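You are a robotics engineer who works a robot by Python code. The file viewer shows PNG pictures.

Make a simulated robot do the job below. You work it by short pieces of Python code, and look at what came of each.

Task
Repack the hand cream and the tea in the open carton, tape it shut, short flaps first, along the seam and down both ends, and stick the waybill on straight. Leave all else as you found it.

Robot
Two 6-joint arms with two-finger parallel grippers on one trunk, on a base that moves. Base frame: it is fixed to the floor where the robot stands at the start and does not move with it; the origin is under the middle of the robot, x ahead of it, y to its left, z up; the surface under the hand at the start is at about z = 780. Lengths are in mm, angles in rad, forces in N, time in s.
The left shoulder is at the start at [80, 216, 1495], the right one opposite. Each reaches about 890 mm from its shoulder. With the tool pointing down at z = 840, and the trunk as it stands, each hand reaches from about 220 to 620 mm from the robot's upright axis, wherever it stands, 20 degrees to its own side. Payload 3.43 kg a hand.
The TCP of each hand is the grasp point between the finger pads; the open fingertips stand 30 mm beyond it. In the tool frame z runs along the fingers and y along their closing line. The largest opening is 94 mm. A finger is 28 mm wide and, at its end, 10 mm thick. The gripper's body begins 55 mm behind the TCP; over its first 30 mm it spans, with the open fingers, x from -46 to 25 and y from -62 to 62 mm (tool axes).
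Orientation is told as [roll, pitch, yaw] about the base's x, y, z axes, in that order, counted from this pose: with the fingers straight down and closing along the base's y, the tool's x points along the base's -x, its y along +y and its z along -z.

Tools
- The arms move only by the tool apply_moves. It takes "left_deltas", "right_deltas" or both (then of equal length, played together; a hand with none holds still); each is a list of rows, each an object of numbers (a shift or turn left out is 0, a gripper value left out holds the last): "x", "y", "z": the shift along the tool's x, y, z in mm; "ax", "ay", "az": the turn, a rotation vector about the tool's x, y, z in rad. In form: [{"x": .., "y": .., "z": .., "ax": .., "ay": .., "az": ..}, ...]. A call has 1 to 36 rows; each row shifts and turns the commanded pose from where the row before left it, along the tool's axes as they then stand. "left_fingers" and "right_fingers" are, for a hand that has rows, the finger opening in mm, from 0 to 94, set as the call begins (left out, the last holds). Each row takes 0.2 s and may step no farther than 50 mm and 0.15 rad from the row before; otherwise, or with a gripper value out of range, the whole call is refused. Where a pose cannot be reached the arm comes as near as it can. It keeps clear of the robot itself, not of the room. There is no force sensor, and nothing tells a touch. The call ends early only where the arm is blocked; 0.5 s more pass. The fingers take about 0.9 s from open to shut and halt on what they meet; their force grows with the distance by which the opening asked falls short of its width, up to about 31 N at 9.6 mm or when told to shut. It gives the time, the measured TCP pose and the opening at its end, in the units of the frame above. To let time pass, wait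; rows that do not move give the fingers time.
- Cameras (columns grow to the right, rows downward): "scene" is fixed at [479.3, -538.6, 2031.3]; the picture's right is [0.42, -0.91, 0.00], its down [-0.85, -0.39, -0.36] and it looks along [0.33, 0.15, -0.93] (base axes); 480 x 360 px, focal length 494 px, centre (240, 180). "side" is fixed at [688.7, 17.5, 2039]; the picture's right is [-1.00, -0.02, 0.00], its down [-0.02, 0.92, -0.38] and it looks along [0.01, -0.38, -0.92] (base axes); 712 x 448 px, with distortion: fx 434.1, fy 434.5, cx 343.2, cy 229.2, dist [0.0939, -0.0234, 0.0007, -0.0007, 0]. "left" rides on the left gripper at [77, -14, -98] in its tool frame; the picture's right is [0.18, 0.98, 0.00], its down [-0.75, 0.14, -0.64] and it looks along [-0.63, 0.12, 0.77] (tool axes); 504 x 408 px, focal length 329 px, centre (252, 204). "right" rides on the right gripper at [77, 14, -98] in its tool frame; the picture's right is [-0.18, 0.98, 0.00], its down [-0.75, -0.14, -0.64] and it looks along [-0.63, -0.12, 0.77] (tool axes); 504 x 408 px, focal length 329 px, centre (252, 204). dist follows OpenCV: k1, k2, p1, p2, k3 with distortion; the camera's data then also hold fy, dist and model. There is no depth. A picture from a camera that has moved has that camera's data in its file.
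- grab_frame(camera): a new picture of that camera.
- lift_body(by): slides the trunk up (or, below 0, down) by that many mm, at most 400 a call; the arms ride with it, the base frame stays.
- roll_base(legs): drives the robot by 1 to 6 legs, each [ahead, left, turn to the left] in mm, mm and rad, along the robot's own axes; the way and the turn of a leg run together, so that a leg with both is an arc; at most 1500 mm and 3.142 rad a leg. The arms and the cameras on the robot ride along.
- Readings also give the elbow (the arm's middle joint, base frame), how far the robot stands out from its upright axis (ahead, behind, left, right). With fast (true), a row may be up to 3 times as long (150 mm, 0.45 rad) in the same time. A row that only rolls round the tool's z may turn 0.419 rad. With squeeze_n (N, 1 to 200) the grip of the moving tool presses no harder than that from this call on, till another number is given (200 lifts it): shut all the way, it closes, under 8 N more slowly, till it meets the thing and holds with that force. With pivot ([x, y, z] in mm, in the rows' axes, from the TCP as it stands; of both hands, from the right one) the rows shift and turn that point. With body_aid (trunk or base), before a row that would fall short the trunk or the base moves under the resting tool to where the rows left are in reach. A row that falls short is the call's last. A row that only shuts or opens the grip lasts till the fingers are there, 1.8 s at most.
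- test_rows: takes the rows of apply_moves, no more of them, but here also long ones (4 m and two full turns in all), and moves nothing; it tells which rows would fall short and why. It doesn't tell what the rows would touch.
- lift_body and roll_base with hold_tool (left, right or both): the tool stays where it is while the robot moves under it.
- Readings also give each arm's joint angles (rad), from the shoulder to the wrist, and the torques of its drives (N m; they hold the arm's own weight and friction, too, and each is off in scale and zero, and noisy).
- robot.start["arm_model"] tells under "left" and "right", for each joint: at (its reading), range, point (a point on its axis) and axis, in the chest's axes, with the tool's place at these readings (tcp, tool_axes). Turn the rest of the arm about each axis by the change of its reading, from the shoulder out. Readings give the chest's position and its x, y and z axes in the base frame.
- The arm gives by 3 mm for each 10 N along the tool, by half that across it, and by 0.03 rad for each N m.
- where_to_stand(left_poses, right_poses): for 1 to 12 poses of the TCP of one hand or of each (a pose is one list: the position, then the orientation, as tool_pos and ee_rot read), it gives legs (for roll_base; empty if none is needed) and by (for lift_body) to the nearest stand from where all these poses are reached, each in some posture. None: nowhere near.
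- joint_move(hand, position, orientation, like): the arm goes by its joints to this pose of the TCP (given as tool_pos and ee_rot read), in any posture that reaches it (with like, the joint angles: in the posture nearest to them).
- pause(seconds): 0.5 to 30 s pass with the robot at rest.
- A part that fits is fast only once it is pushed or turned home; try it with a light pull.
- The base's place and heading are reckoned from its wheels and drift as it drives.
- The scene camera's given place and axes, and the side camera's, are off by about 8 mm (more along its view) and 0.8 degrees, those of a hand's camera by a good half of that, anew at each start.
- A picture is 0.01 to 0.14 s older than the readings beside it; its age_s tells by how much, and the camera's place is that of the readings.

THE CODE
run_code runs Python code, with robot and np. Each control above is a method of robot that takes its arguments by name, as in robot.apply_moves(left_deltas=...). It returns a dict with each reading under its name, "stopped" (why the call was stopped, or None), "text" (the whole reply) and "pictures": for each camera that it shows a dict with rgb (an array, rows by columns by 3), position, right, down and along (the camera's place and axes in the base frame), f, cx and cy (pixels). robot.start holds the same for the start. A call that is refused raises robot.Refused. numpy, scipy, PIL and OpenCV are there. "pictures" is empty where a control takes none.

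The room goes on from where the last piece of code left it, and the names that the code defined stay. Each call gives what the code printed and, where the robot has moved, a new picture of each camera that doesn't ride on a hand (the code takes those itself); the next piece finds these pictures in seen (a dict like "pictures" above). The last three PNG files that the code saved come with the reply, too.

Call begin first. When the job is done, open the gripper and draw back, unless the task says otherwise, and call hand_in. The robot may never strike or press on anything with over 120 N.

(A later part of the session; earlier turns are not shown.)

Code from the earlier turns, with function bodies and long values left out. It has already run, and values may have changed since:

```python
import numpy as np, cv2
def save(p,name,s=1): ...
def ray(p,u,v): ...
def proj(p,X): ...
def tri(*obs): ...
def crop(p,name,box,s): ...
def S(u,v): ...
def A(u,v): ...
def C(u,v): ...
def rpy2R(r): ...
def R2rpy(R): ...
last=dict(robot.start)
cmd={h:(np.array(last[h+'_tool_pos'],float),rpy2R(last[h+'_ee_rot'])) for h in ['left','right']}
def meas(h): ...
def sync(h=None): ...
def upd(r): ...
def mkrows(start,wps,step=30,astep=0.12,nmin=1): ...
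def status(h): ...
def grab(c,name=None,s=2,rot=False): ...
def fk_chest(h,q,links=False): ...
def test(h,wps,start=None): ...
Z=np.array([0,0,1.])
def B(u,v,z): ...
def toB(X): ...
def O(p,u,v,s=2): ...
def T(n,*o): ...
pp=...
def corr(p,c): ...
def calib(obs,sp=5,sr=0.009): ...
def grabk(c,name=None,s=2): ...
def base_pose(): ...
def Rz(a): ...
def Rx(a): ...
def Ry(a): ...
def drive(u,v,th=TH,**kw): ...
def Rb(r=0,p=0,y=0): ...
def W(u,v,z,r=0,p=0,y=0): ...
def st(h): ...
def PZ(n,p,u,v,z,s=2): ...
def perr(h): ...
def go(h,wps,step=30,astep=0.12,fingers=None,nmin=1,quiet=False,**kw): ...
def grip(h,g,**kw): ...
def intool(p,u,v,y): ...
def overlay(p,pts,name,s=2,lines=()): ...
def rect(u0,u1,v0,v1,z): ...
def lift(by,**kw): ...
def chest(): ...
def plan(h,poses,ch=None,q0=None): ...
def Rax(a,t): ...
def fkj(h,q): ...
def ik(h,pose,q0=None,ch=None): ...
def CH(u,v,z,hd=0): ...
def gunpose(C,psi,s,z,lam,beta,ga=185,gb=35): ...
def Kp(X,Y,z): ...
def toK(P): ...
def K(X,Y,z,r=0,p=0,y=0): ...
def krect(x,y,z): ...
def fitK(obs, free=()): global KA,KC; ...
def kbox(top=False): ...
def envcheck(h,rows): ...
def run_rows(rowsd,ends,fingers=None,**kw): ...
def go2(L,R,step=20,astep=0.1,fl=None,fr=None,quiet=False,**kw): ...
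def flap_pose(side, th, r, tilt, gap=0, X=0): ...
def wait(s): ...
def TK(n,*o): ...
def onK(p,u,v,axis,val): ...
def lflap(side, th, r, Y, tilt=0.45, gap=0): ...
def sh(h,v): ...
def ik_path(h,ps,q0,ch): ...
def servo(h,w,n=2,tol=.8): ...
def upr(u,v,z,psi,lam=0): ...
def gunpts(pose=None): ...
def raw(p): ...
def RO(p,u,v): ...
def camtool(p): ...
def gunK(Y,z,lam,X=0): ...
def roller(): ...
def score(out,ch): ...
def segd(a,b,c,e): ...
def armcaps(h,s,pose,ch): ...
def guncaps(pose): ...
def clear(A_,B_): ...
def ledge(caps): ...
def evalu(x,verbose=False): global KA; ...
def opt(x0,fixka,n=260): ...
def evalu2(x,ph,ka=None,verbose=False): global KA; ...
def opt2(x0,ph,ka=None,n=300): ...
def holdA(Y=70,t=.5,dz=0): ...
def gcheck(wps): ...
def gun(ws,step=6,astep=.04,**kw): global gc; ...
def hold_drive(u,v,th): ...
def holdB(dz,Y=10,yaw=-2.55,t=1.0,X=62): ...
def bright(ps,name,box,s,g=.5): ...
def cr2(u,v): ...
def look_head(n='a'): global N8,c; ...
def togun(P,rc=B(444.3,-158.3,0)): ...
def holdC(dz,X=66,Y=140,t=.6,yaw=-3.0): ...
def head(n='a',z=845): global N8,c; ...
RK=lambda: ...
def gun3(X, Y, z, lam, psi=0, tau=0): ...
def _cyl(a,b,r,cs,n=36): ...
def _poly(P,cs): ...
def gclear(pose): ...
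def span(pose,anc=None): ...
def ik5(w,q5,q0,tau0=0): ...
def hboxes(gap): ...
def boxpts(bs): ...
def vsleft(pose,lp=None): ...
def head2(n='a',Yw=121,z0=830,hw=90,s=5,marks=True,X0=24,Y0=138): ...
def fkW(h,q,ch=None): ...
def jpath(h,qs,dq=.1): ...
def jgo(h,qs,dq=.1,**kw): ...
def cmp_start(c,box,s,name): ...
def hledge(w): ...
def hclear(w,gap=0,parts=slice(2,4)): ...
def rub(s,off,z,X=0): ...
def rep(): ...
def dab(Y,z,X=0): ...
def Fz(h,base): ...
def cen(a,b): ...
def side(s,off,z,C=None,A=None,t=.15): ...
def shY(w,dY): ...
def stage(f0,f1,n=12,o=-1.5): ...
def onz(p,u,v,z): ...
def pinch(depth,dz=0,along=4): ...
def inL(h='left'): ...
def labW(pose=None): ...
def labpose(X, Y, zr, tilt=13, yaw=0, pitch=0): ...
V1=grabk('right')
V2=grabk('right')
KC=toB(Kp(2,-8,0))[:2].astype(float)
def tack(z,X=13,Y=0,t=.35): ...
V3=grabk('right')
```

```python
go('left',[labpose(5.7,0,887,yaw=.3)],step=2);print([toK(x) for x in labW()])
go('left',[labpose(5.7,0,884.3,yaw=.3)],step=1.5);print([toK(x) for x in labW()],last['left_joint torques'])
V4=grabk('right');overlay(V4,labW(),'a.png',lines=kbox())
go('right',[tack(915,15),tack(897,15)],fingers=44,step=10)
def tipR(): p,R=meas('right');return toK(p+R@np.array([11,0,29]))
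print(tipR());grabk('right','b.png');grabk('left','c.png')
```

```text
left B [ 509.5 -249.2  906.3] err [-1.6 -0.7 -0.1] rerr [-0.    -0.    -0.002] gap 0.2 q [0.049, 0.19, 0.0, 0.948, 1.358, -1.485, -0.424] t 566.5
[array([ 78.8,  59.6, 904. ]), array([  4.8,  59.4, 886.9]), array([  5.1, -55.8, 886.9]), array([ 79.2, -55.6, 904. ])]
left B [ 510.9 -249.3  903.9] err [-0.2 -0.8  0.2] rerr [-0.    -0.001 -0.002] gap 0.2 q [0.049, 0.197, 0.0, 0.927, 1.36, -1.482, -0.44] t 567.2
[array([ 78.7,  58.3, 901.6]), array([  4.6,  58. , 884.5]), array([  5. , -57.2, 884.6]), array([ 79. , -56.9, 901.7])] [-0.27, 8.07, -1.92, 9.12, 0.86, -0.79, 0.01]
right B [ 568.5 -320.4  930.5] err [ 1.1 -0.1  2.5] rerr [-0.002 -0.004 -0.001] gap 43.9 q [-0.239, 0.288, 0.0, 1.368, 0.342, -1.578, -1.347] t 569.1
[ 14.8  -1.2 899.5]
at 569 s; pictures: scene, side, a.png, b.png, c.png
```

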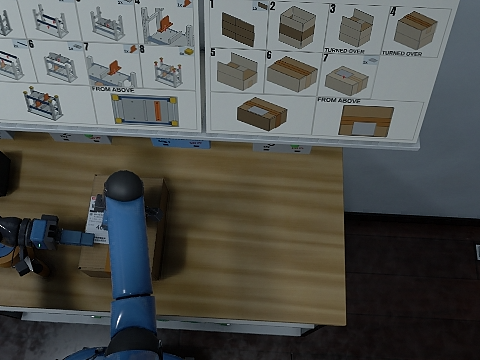

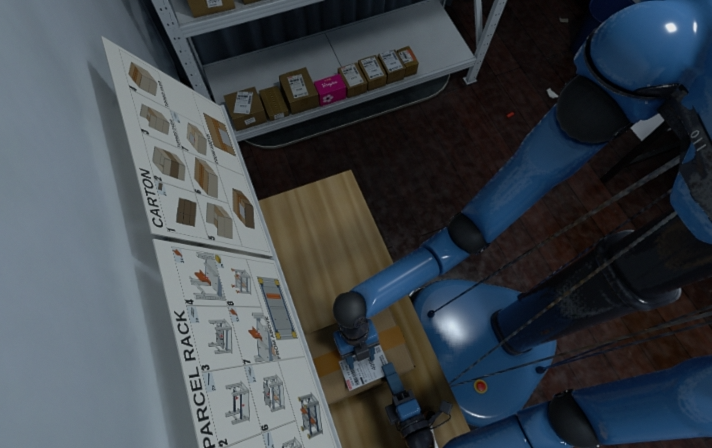

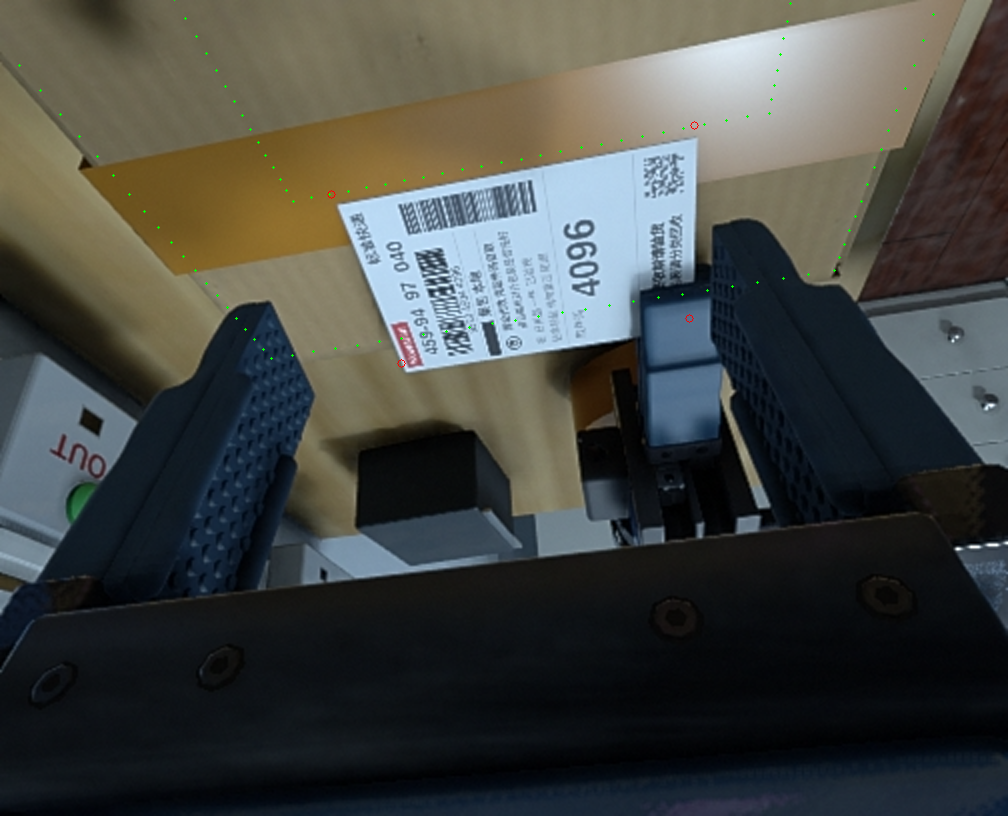

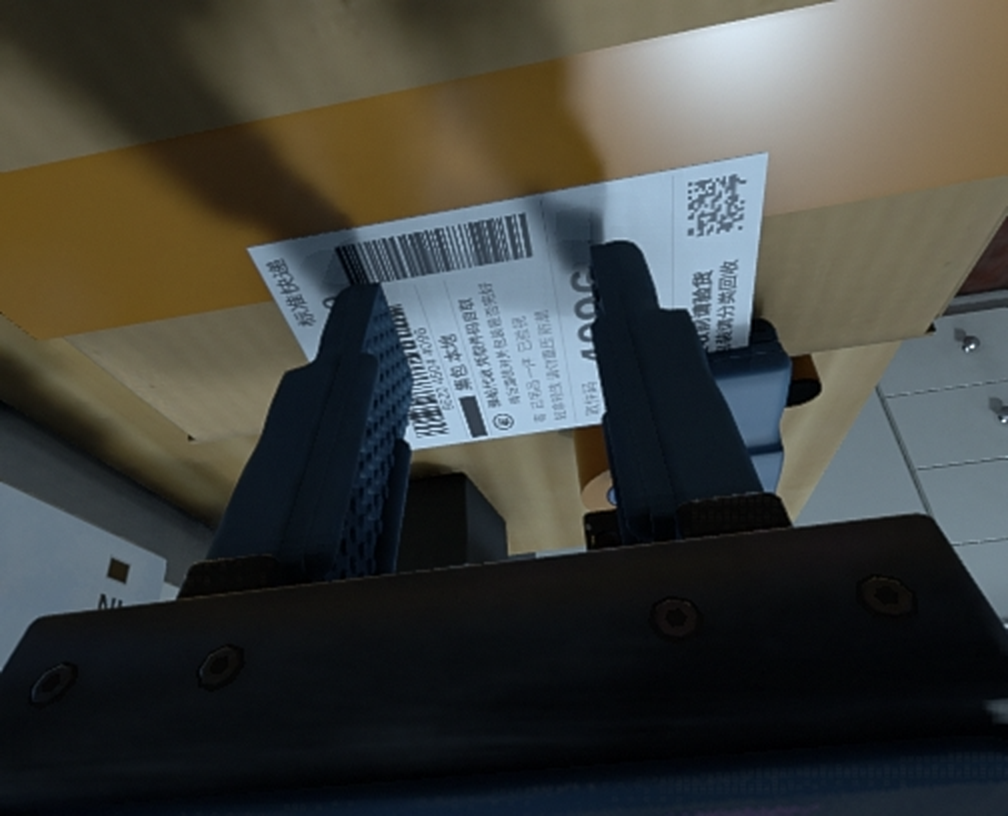

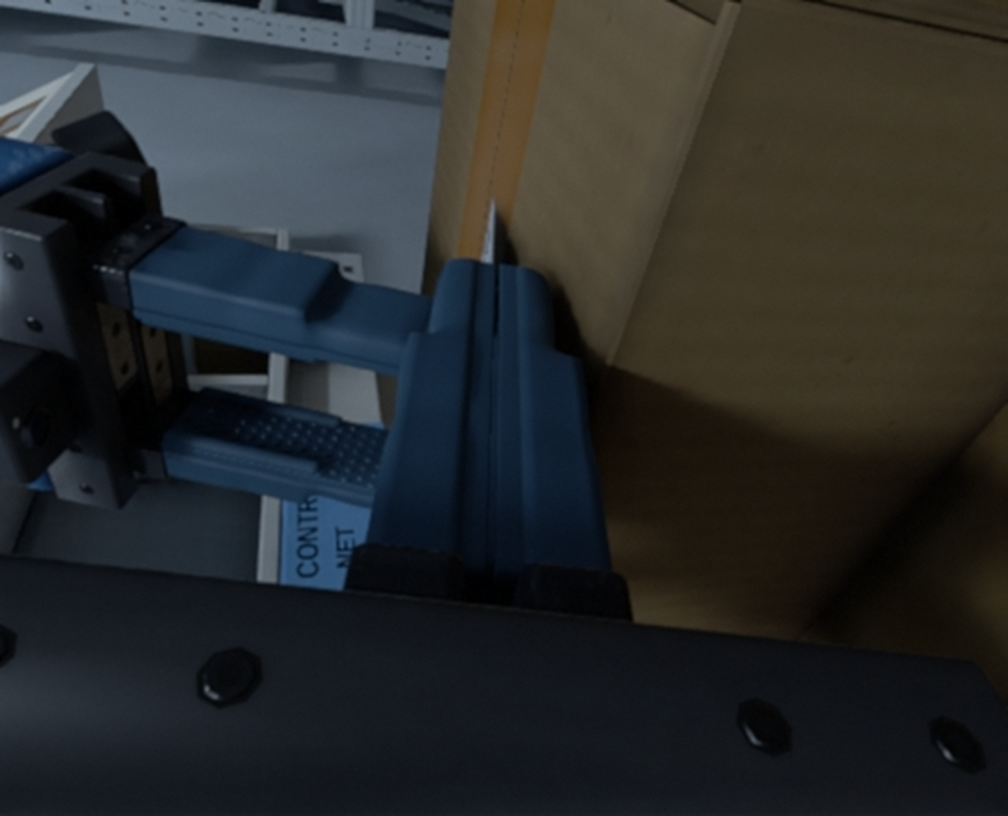

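```python
print('label',onK(V4,338,205,2,884.7),onK(V4,697,138,2,884.7))
go('right',[tack(892,16)],step=3,quiet=True);b0=last['right_joint torques'][3];print(tipR(),last['right_joint torques'])
for z in (888,886,884.5,883,881.5,880):
    go('right',[tack(z,16)],step=2,quiet=True);f=Fz('right',b0);print(z,tipR(),f,last['right_joint torques'],[toK(x)[2] for x in labW()][:2])
    if f>5: break
V5=grabk('right','a.png');grabk('left','b.png')
```

```text
label [  9.8 -56.8 884.7] [  9.4  59.1 884.7]
[ 15.3  -3.3 894.8] [-0.37, 14.95, -0.19, 6.44, 0.29, -0.09, 0.01]
888 [ 14.3  -3.7 891.3] 1.4 [-0.19, 15.05, 0.21, 5.96, 0.28, -0.06, -0.03] [np.float64(901.5), np.float64(884.4)]
886 [ 16.1  -2.9 888.8] 1.5 [-0.48, 15.03, 0.17, 5.92, 0.24, -0.06, -0.01] [np.float64(901.4), np.float64(884.3)]
884.5 [ 14.6  -1.9 887.9] 3.7 [-0.45, 12.71, 0.01, 5.16, 0.16, -0.01, -0.03] [np.float64(901.4), np.float64(884.3)]
883 [ 14.6  -1.9 887.6] 7.8 [-0.06, 11.52, 0.24, 3.79, -0.2, 0.16, -0.06] [np.float64(901.4), np.float64(884.1)]
at 572 s; pictures: scene, side, a.png, b.png
```

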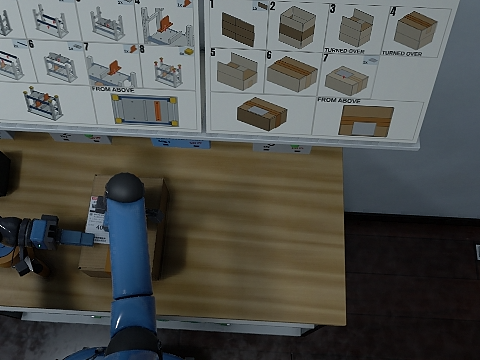

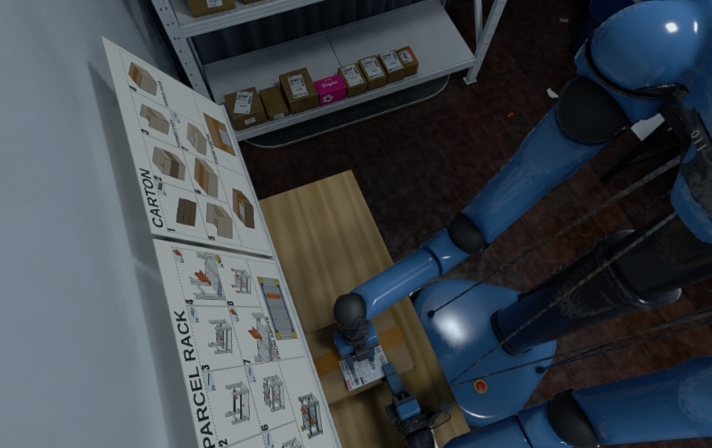

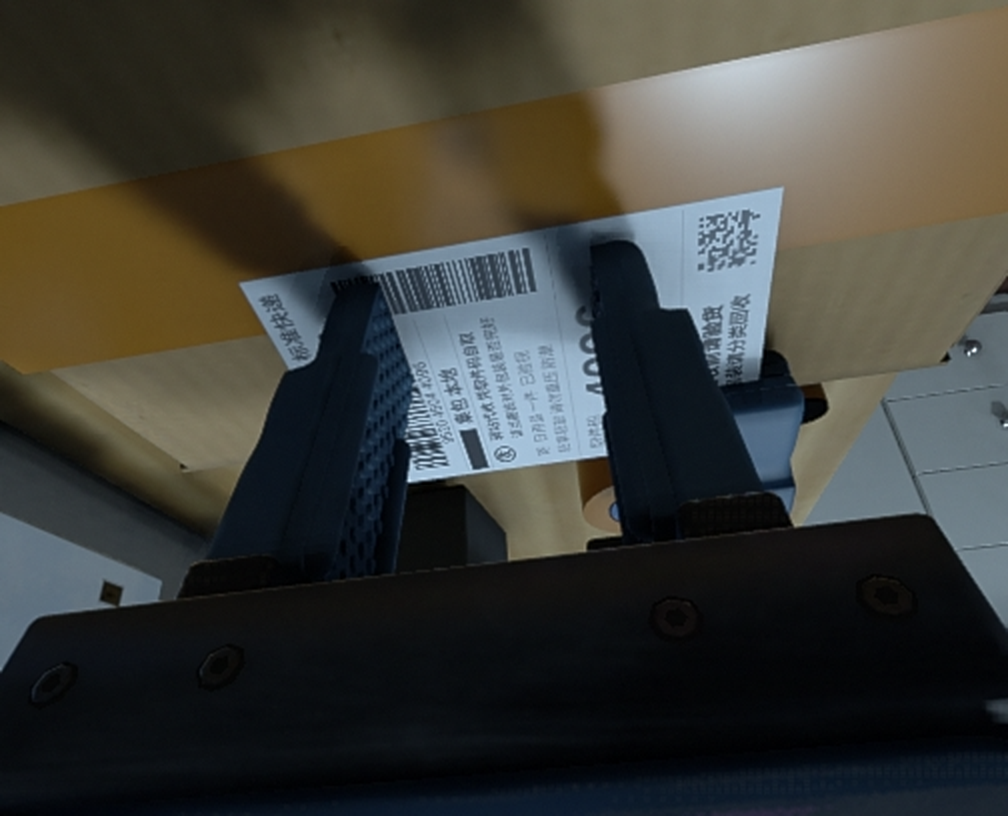

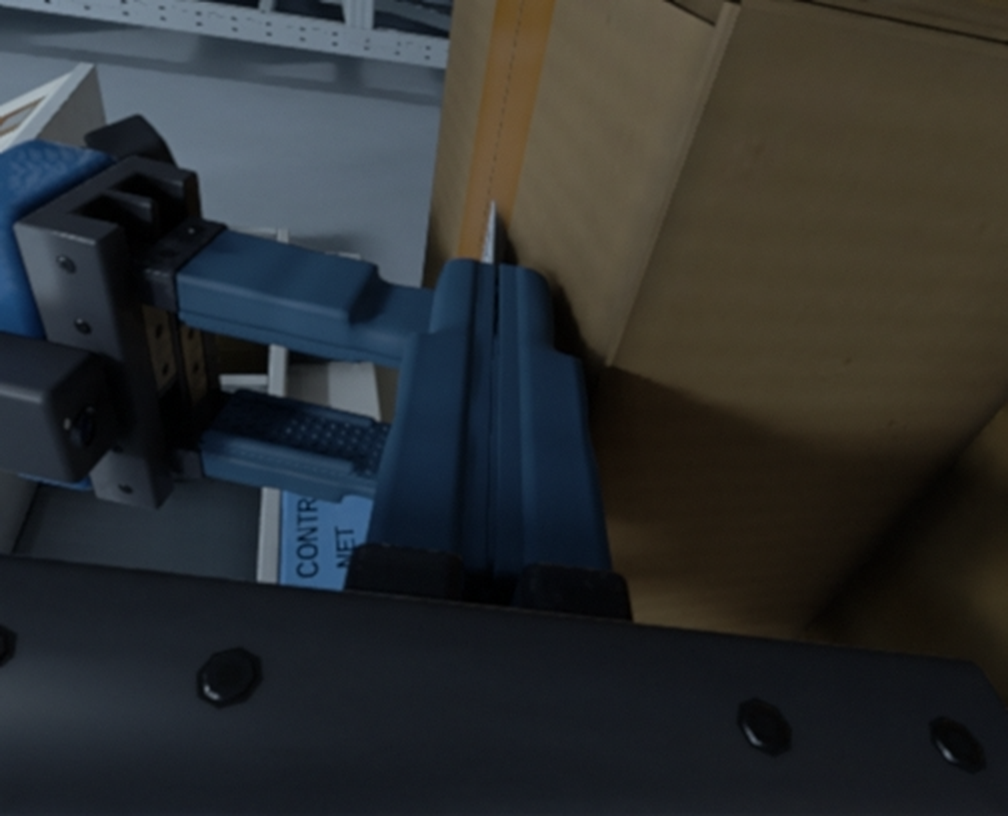

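```python
grip('left',4.5);wait(.5);grabk('right','a.png')
p,R=cmd['left']
go('left',[(p-R[:,2]*10,R)],step=2.5)
go('left',[(p-R[:,2]*26-Z*2,R)],step=3);grabk('left','b.png')
go('left',[(p-R[:,2]*55,R)],step=8);print(tipR(),Fz('right',b0))
V6=grabk('right','c.png')
```

```text
left B [ 510.3 -249.5  903.8] err [-0.8 -1.   0.1] rerr [ 0.004 -0.001 -0.003] gap 4.2 q [0.047, 0.197, 0.0, 0.929, 1.358, -1.48, -0.438] t 572.9
left B [ 510.  -239.5  905.8] err [-0.6 -0.7 -0.2] rerr [ 0.004 -0.001 -0.   ] gap 4.2 q [0.075, 0.192, 0.0, 0.939, 1.347, -1.506, -0.436] t 574.5
left B [ 509.2 -223.7  908.9] err [-0.6 -0.5  1.3] rerr [ 0.003 -0.002 -0.003] gap 4.1 q [0.117, 0.194, 0.0, 0.949, 1.328, -1.545, -0.435] t 576.1
left B [ 509.9 -195.7  917.5] err [ 1.4 -0.7  1.4] rerr [ 0.004 -0.002 -0.001] gap 4.1 q [0.192, 0.19, 0.0, 0.979, 1.299, -1.618, -0.424] t 577.2
[ 14.4  -2.1 887.8] 5.4
at 577 s; pictures: scene, side, a.png, b.png, c.png
```

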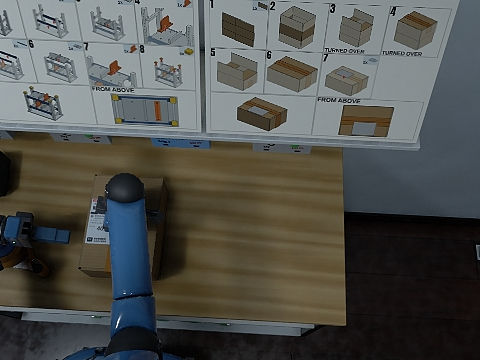

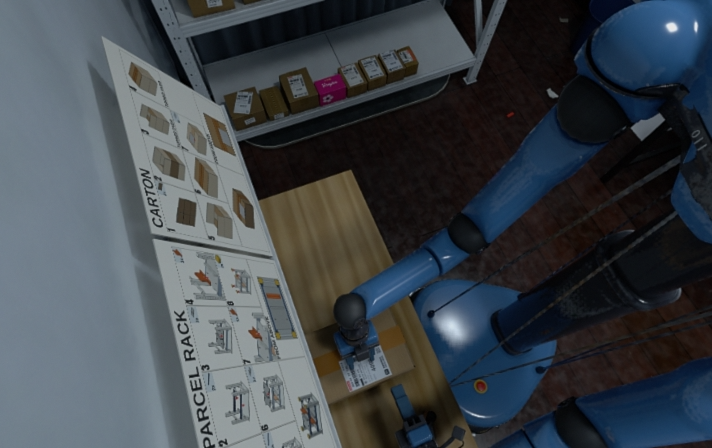

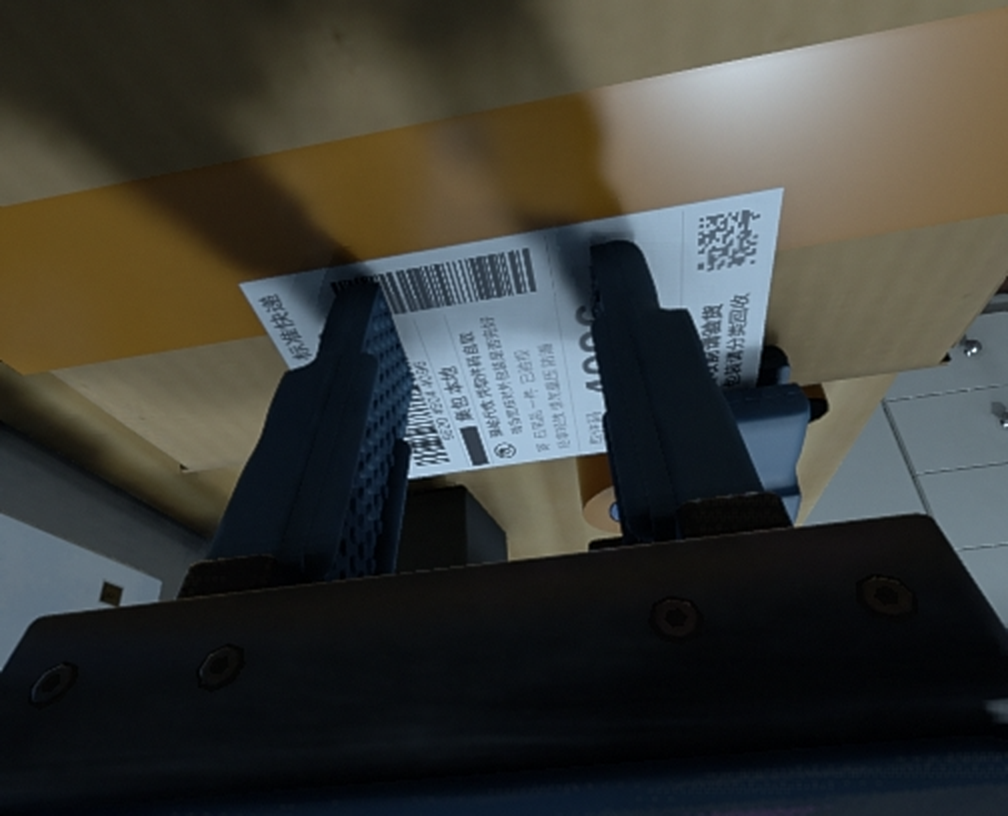

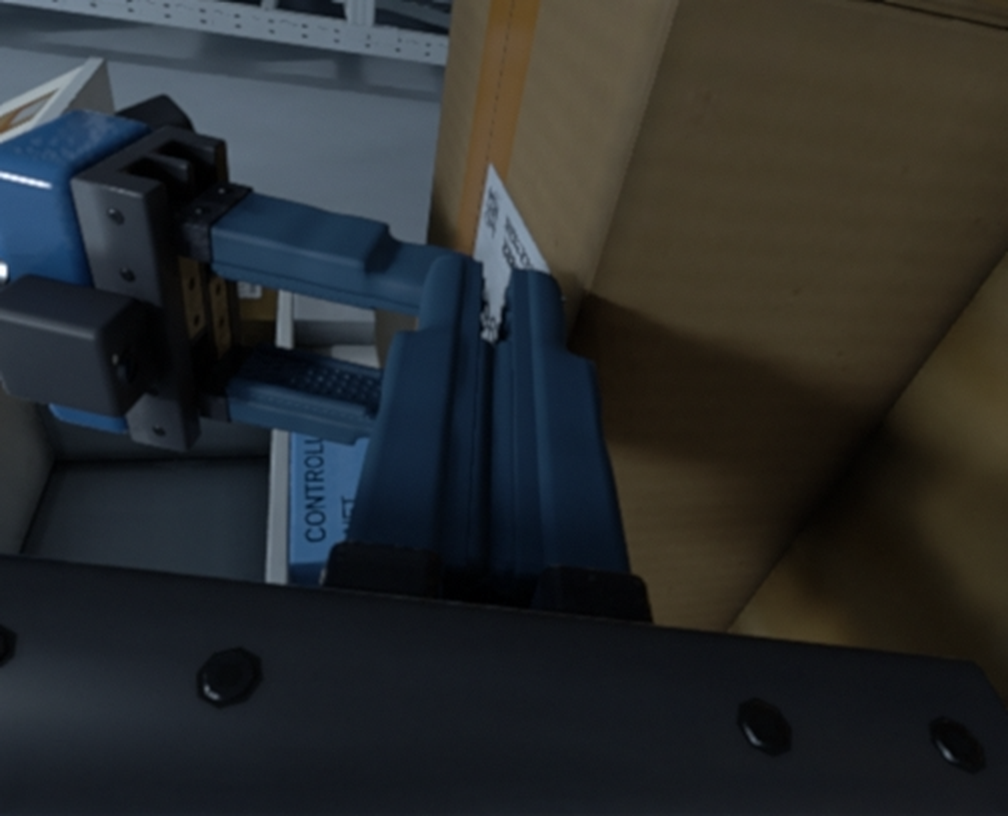

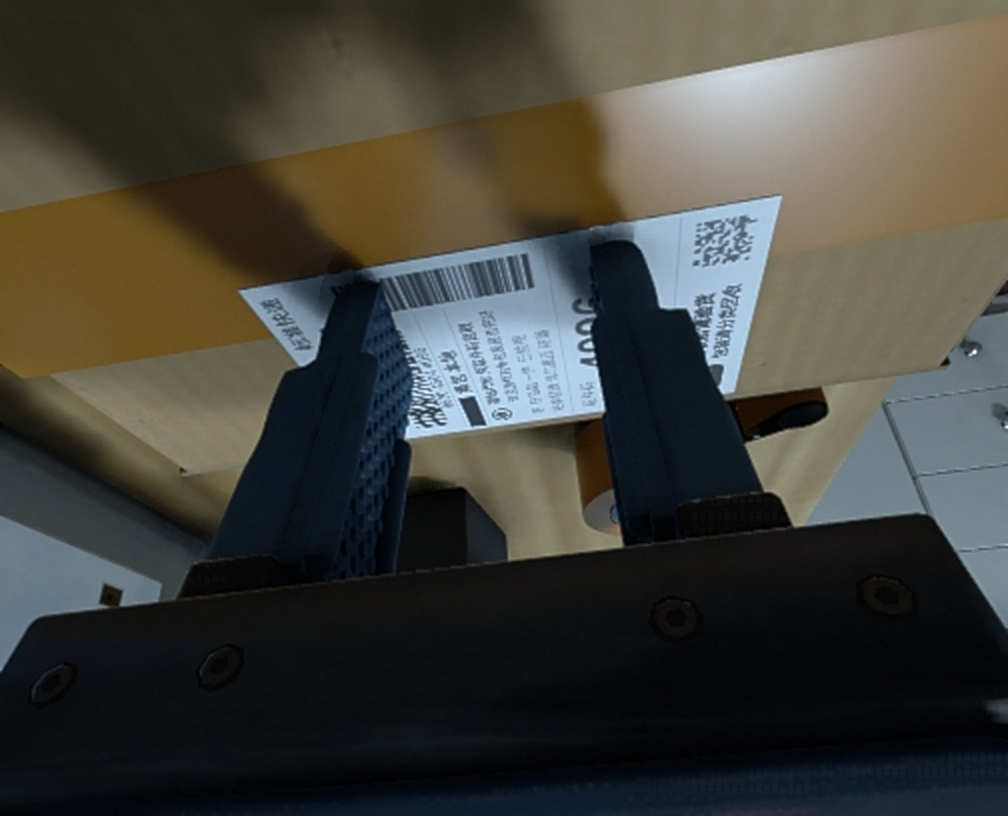

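```python
p,R=cmd['left'];go('left',[(p+Z*50-R[:,2]*25,R),(B(450,-90,990),Rb(-.6,-.1,0))],step=20)
go('right',[tack(892,16),tack(910,16)],step=6)
go('right',[K(10,0,1000,0,0,0)],fingers=94,step=20)
V7=grabk('right','a.png')
```

```text
left B [448.8 -90.6 991. ] err [-1.2 -0.6  1. ] rerr [ 0.002  0.002 -0.   ] gap 4.1 q [0.293, -0.075, 0.0, 1.934, 0.634, -1.899, -0.136] t 579.9
right B [ 569.  -320.3  943.6] err [ 1.6 -1.1  2.6] rerr [-0.001 -0.005 -0.002] gap 43.9 q [-0.241, 0.284, 0.0, 1.415, 0.34, -1.616, -1.332] t 581.2
right B [ 572.8 -326.  1001.7] err [ 5.1 -0.4  1.7] rerr [ 0.001 -0.001 -0.003] gap 93.5 q [-0.372, 0.365, 0.0, 1.52, -0.002, -1.885, -1.23] t 582.4
at 582 s; pictures: scene, side, a.png
```

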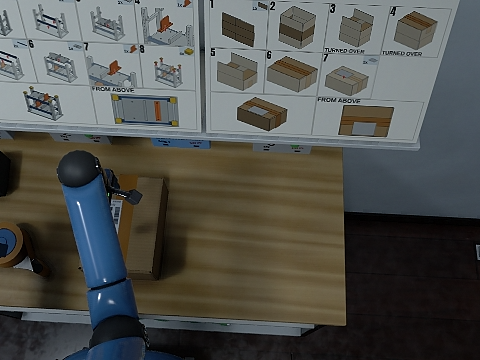

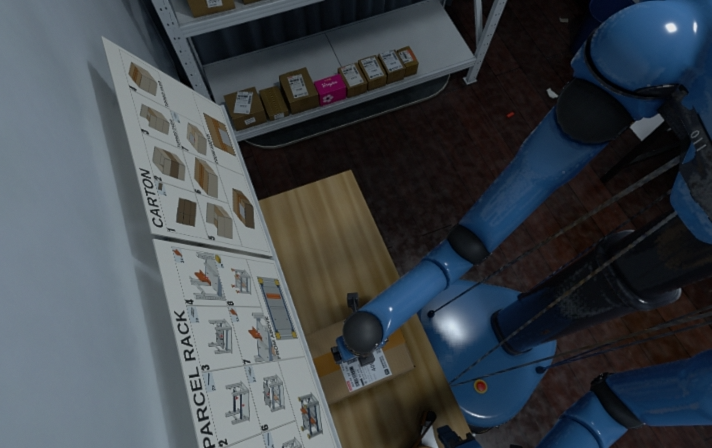

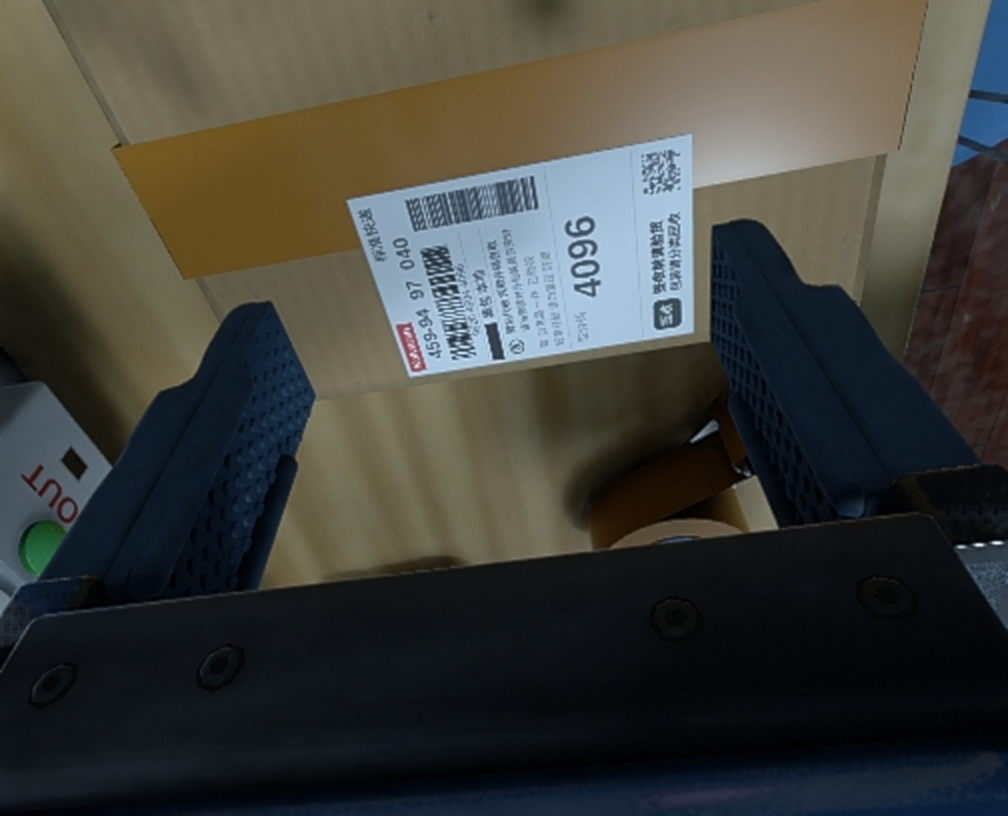

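```python
C4=[onK(V7,u,v,2,885) for u,v in [(346,200),(691,133),(694,331),(410,377)]];print(C4)
print('tape',[onK(V7,u,v,2,884.5) for u,v in [(114,149),(840,0),(184,279),(901,149)]],'edge',[onK(V7,u,v,2,884) for u,v in [(320,400),(708,343)]])
lc=np.mean(C4,axis=0);print(lc)
def dabR(X,Y,z): return K(lc[0]+X,lc[1]+Y,z+30,0,0,0)
go('right',[dabR(0,0,915),dabR(0,0,894)],fingers=0,step=15)
pts=[(0,0),(0,23),(0,46),(25,46),(25,23),(25,0),(25,-23),(25,-46),(0,-46),(0,-23),(-25,-46),(-25,-23),(-25,0),(-25,23),(-25,46)]
def press(pts,z=881):
    global pp
    for X,Y in pts:
        go('right',[dabR(*pp,894),dabR(X,Y,894),dabR(X,Y,890)],step=14,quiet=True);b0=last['right_joint torques'][3]
        go('right',[dabR(X,Y,z)],step=4,quiet=True);wait(.5);print((X,Y),toK(meas('right')[0]),Fz('right',b0));pp=(X,Y)
pp=(0,0);press(pts[:3]);grabk('right','a.png')
```

```text
[array([  8.5, -56.8, 885. ]), array([  7.9,  57.8, 885. ]), array([ 83.7,  58.6, 885. ]), array([ 84.8, -56.1, 885. ])]
tape [array([ -21.3, -124.4,  884.5]), array([-21. ,  99.5, 884.5]), array([  26.1, -125.3,  884.5]), array([ 25.7, 124.6, 884.5])] edge [array([ 90.2, -97.2, 884. ]), array([ 91.2,  64.3, 884. ])]
[ 46.225   0.875 885.   ]
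right B [ 566.5 -290.4  926.4] err [ 1.3 -1.   2.4] rerr [-0.004 -0.005 -0.004] gap 0.0 q [-0.445, 0.377, 0.0, 1.264, -0.005, -1.637, -1.155] t 584.2
(0, 0) [ 45.6  -1.5 916.5] 5.6
(0, 23) [ 45.5  22.4 915.6] 3.8
(0, 46) [ 48.   44.5 915.7] 5.1
at 592 s; pictures: scene, side, a.png
```

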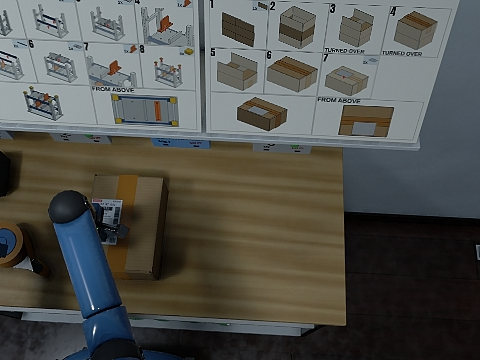

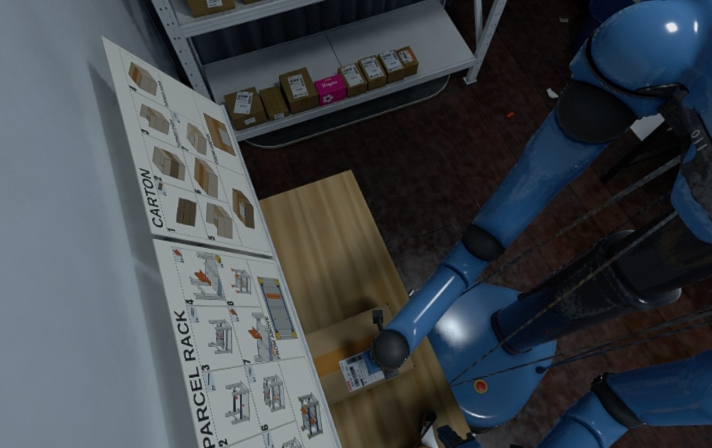

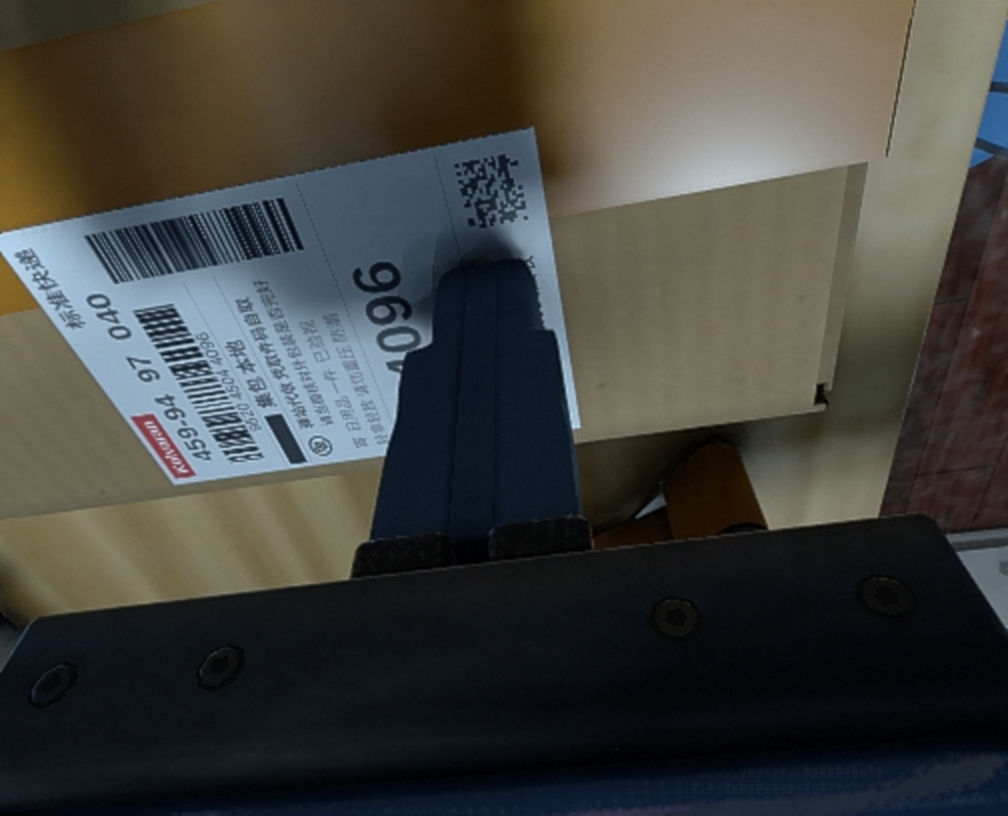

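```python
press([(0,46),(0,23),(0,0),(0,-23),(0,-46),(25,-46),(25,-23),(25,0),(25,23),(25,46),(-25,46),(-25,23),(-25,0),(-25,-23),(-25,-46)],878.5)
go('right',[dabR(*pp,895),dabR(*pp,915)],step=10)
go('right',[K(10,0,1000,0,0,0)],fingers=94,step=20)
V8=grabk('right','a.png')
```

```text
(0, 46) [ 45.7  44.8 915.4] 8.8
(0, 23) [ 46.3  21.3 914.7] 7.2
(0, 0) [ 46.9  -1.5 914.6] 7.2
(0, -23) [ 45.6 -25.1 915.4] 7.1
(0, -46) [ 45.4 -46.7 913.4] 9.3
(25, -46) [ 69.8 -46.3 914.3] 6.7
(25, -23) [ 69.3 -24.6 915.5] 4.3
(25, 0) [ 71.   -0.6 914.8] 5.2
(25, 23) [ 70.3  23.1 915.6] 4.3
(25, 46) [ 70.6  45.1 914.4] 5.9
(-25, 46) [ 20.9  46.5 914.3] 5.9
(-25, 23) [ 21.4  21.6 914.2] 5.2
(-25, 0) [ 20.3  -1.3 915. ] 4.8
(-25, -23) [ 19.6 -25.3 915.9] 3.9
(-25, -46) [ 20.3 -47.2 915.6] 2.8
right B [ 612.6 -313.2  949.9] err [ 0.4 -0.8  4.9] rerr [-0.003 -0.006 -0.004] gap 0.0 q [-0.367, 0.48, 0.0, 1.178, -0.005, -1.651, -1.236] t 634.8
right B [ 569.9 -326.6 1005.7] err [ 2.2 -1.   5.7] rerr [ 0.    -0.002 -0.003] gap 93.6 q [-0.374, 0.363, 0.0, 1.534, -0.002, -1.897, -1.229] t 636.1
at 636 s; pictures: scene, side, a.png
```

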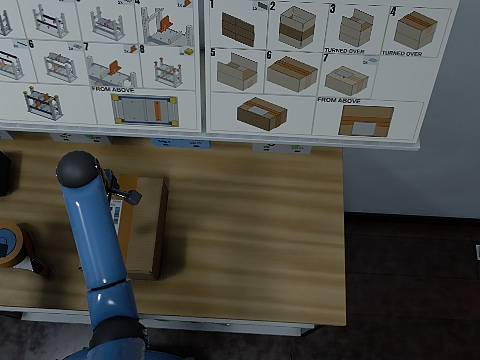

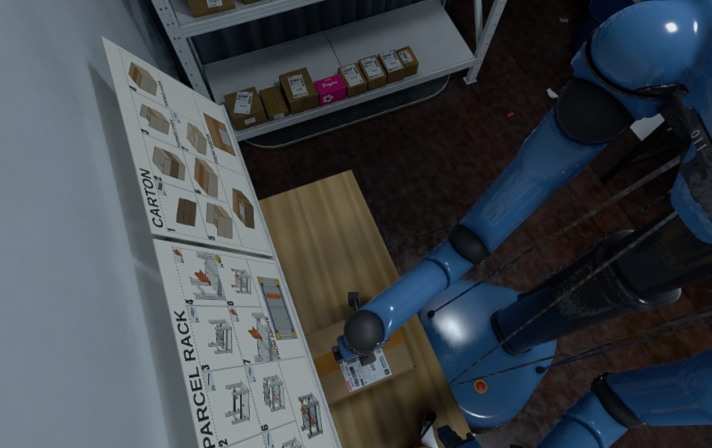

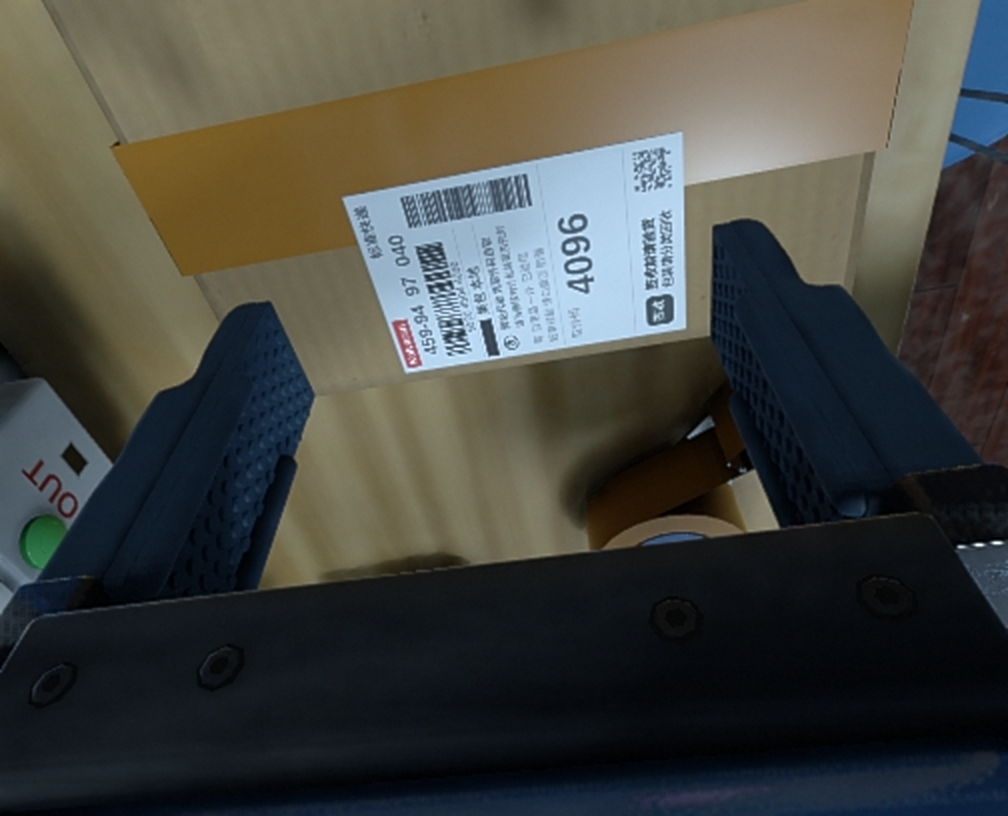

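```python
print(last['chest position']);sync('right')
go('right',[dabR(0,0,915),dabR(0,0,894)],fingers=0,step=15);pp=(0,0)
def press2(pts,F=12.5):
    global pp
    for X,Y in pts:
        go('right',[dabR(*pp,893),dabR(X,Y,893)],step=14,quiet=True);b0=last['right_joint torques'][3];dz=meas('right')[0][2]-cmd['right'][0][2]
        z=881.5-dz
        for i in range(4):
            go('right',[dabR(X,Y,z)],step=4,quiet=True);f=Fz('right',b0)
            if f>=F-1.5: break
            z-=min(2.5,(F-f)/2.8+.3)
        print((X,Y),round(dz,1),round(z,1),toK(meas('right')[0]),f,last['chest position'][2]);pp=(X,Y)
press2([(0,0),(0,24),(0,47),(25,47),(25,24),(25,0),(25,-24),(25,-47)])
```

```text
[148.7, -252.4, 1468.9]
right B [ 566.3 -290.   922.9] err [ 1.1 -0.6 -1.1] rerr [0.003 0.005 0.005] gap 0.3 q [-0.443, 0.38, 0.0, 1.25, 0.005, -1.632, -1.166] t 637.9
(0, 0) -1.5 878.1 [ 46.8  -0.1 915.4] 14.4 1470.1
(0, 24) -1.0 878.5 [ 48.1  26.6 914.2] 11.8 1469.9
(0, 47) -0.6 878.0 [ 48.   49.9 915.8] 12.5 1469.2
(25, 47) -1.2 880.2 [ 71.2  48.  913.4] 11.5 1470.2
(25, 24) 1.2 877.2 [ 72.1  24.8 914.4] 13.6 1469.8
(25, 0) -2.2 879.6 [ 71.8   0.6 915.4] 11.0 1469.8
(25, -24) -1.8 877.8 [ 73.1 -23.4 914.3] 12.2 1470.1
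(25, -47) -0.5 877.9 [ 72.6 -45.9 914.8] 13.9 1469.2
at 663 s; pictures: scene, side
```

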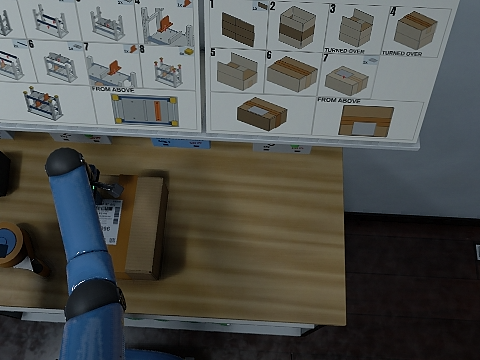

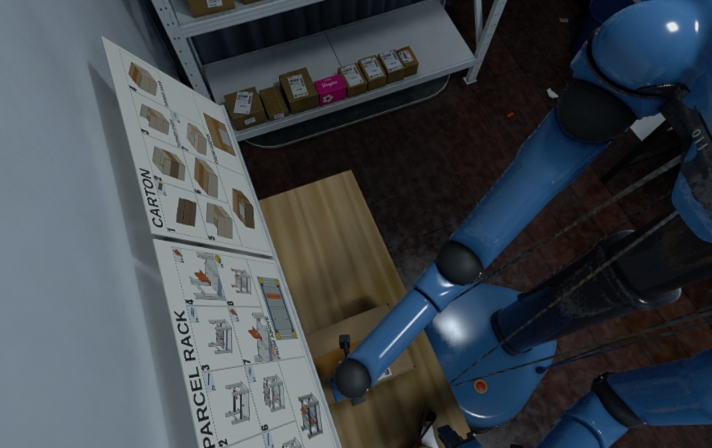

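```python
press2([(0,-47),(0,-24),(-25,-47),(-25,-24),(-25,0),(-25,24),(-25,47)])
go('right',[dabR(*pp,895),dabR(0,0,895)],step=14,quiet=True);sync('right');go('right',[dabR(0,0,892)],quiet=True)
D0=grabk('right','a.png');b0=last['right_joint torques'][3]
z=886
while z>878:
    go('right',[dabR(0,0,z)],step=3,quiet=True);f=Fz('right',b0)
    if f>3: break
    z-=1.2
print(z,f,toK(meas('right')[0]))
go('right',[dabR(0,5,z)],step=1,quiet=True);print(toK(meas('right')[0]),last['right_joint torques'])
go('right',[dabR(0,5,895),dabR(0,0,892)],step=5,quiet=True)
D1=grabk('right','b.png')
```

```text
(0, -47) 0.6 877.2 [ 48.9 -46.3 914.8] 12.0 1470.1
(0, -24) 1.3 878.3 [ 47.4 -22.  913.9] 11.0 1468.7
(-25, -47) -0.4 878.7 [ 22.5 -46.6 915.5] 11.5 1469.3
(-25, -24) 0.1 879.3 [ 21.5 -21.6 914.4] 11.2 1469.7
(-25, 0) -0.4 879.5 [ 23.4   1.5 915.2] 11.6 1468.8
(-25, 24) 0.7 879.5 [ 23.1  24.7 914.3] 11.7 1469.4
(-25, 47) -0.7 878.9 [ 22.4  49.  915.3] 12.8 1469.6
882.3999999999999 4.0 [ 45.1  -0.4 915.5]
[ 46.2   3.5 916.5] [-1.61, 10.64, 0.43, 4.16, 0.5, -0.89, 0.04]
at 689 s; pictures: scene, side, a.png, b.png
```

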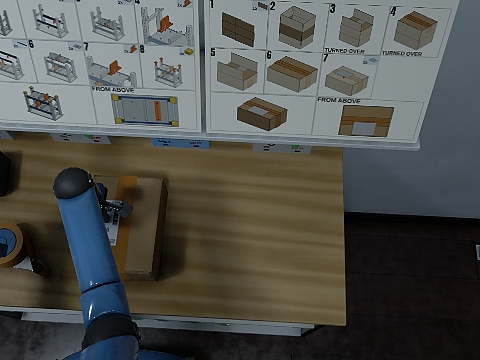

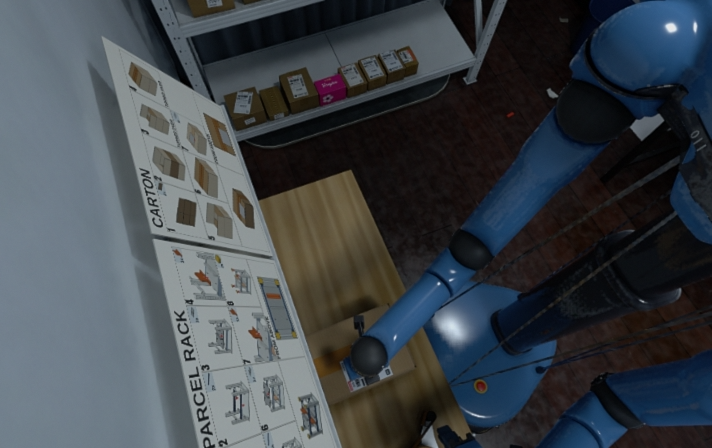

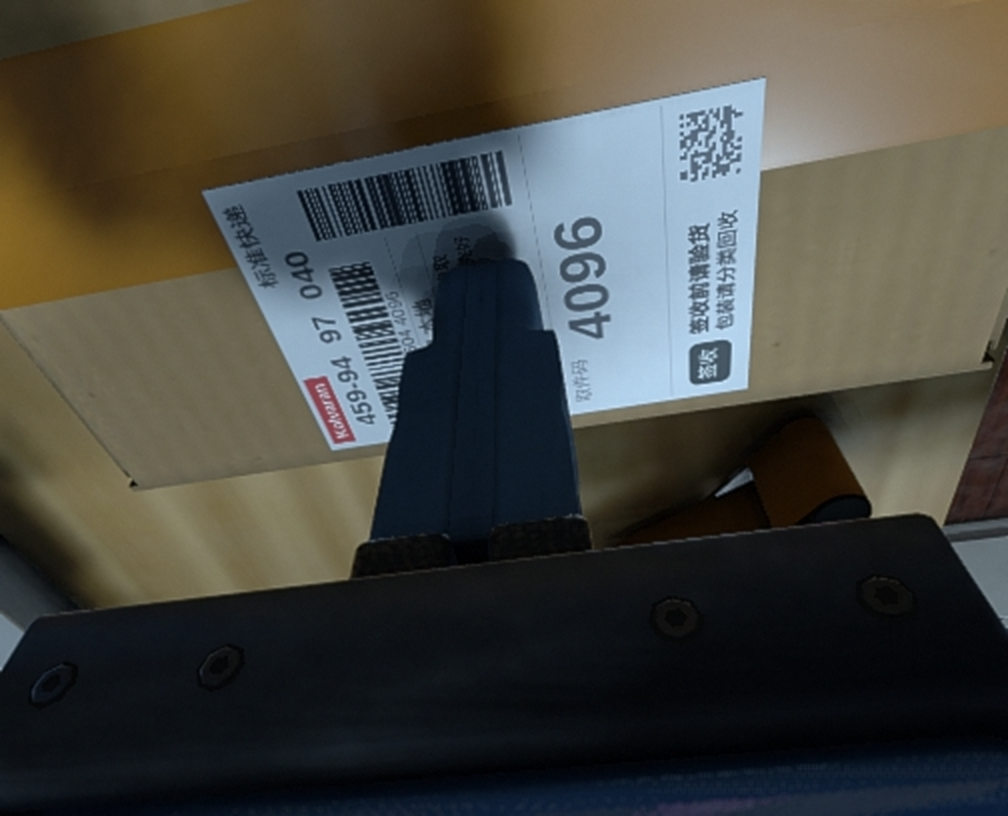

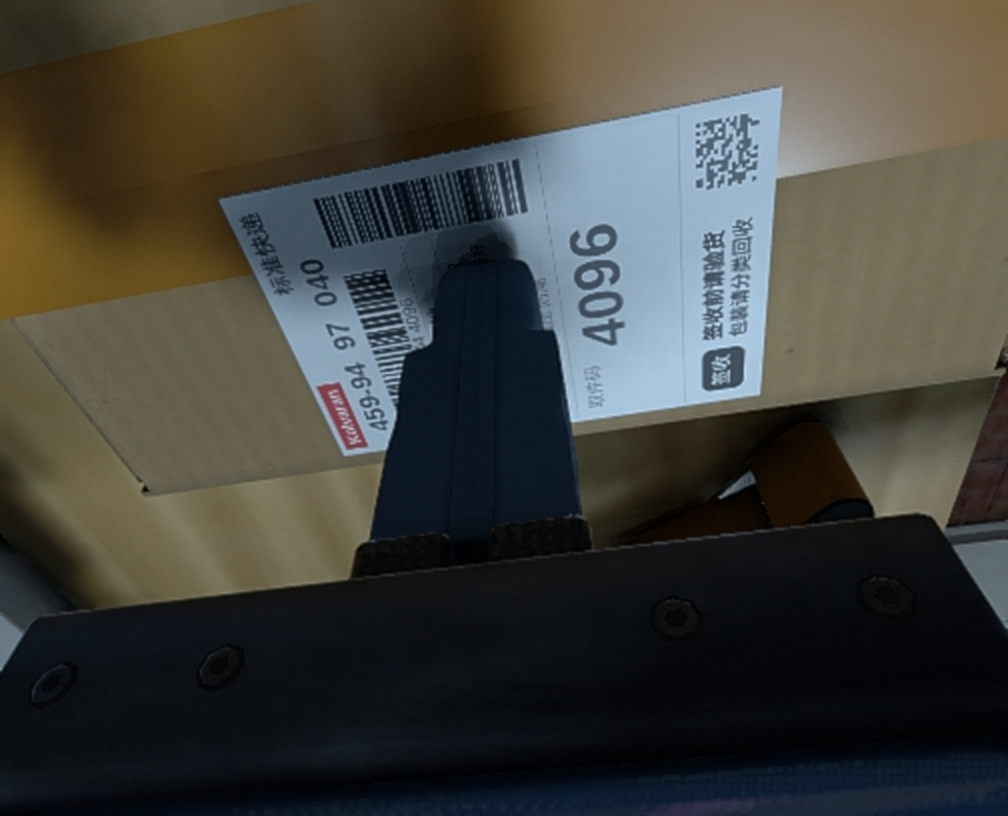

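```python
go('right',[dabR(0,0,920),K(0,60,1000,0,-.1,-.8)],step=20)
go('right',[W(440,-335,1005,0,-.2,0.04)],fingers=94);V9=grabk('right','a.png')
go2([W(390,-40,1000,0,-.1,0)],[W(390,-560,1000,0,-.1,0)],fl=94,fr=94,step=25)
wait(3)
cmp_start('scene',(0,110,360,340),2,'b.png')
bright([grab('side') for i in range(3)],'c.png',(280,280,480,448),5,g=.7)
```

```text
right B [ 506.8 -337.2  999.6] err [-1.4  1.  -0.4] rerr [ 0.001 -0.002 -0.005] gap 0.3 q [-0.384, 0.141, 0.0, 1.824, 0.04, -1.871, -0.401] t 691.7
right B [ 440.3 -333.9 1004.8] err [ 0.3  1.1 -0.2] rerr [ 0.    -0.005 -0.002] gap 93.7 q [-0.545, -0.061, 0.0, 2.066, -0.103, -1.824, 0.482] t 693.7
left B [388.6 -41.4 999.6] err [-1.4 -1.4 -0.4] rerr [-0.002  0.001 -0.003] gap 93.7 q [0.117, -0.262, 0.0, 2.25, 0.016, -1.887, -0.126] t 696.3
right B [ 389.2 -560.1  997.7] err [-0.8 -0.1 -2.3] rerr [ 0.004 -0.001 -0.003] gap 93.7 q [0.244, -0.264, 0.0, 2.241, 0.028, -1.878, -0.22] t 696.3
at 699 s; pictures: scene, side, a.png, b.png, c.png
```

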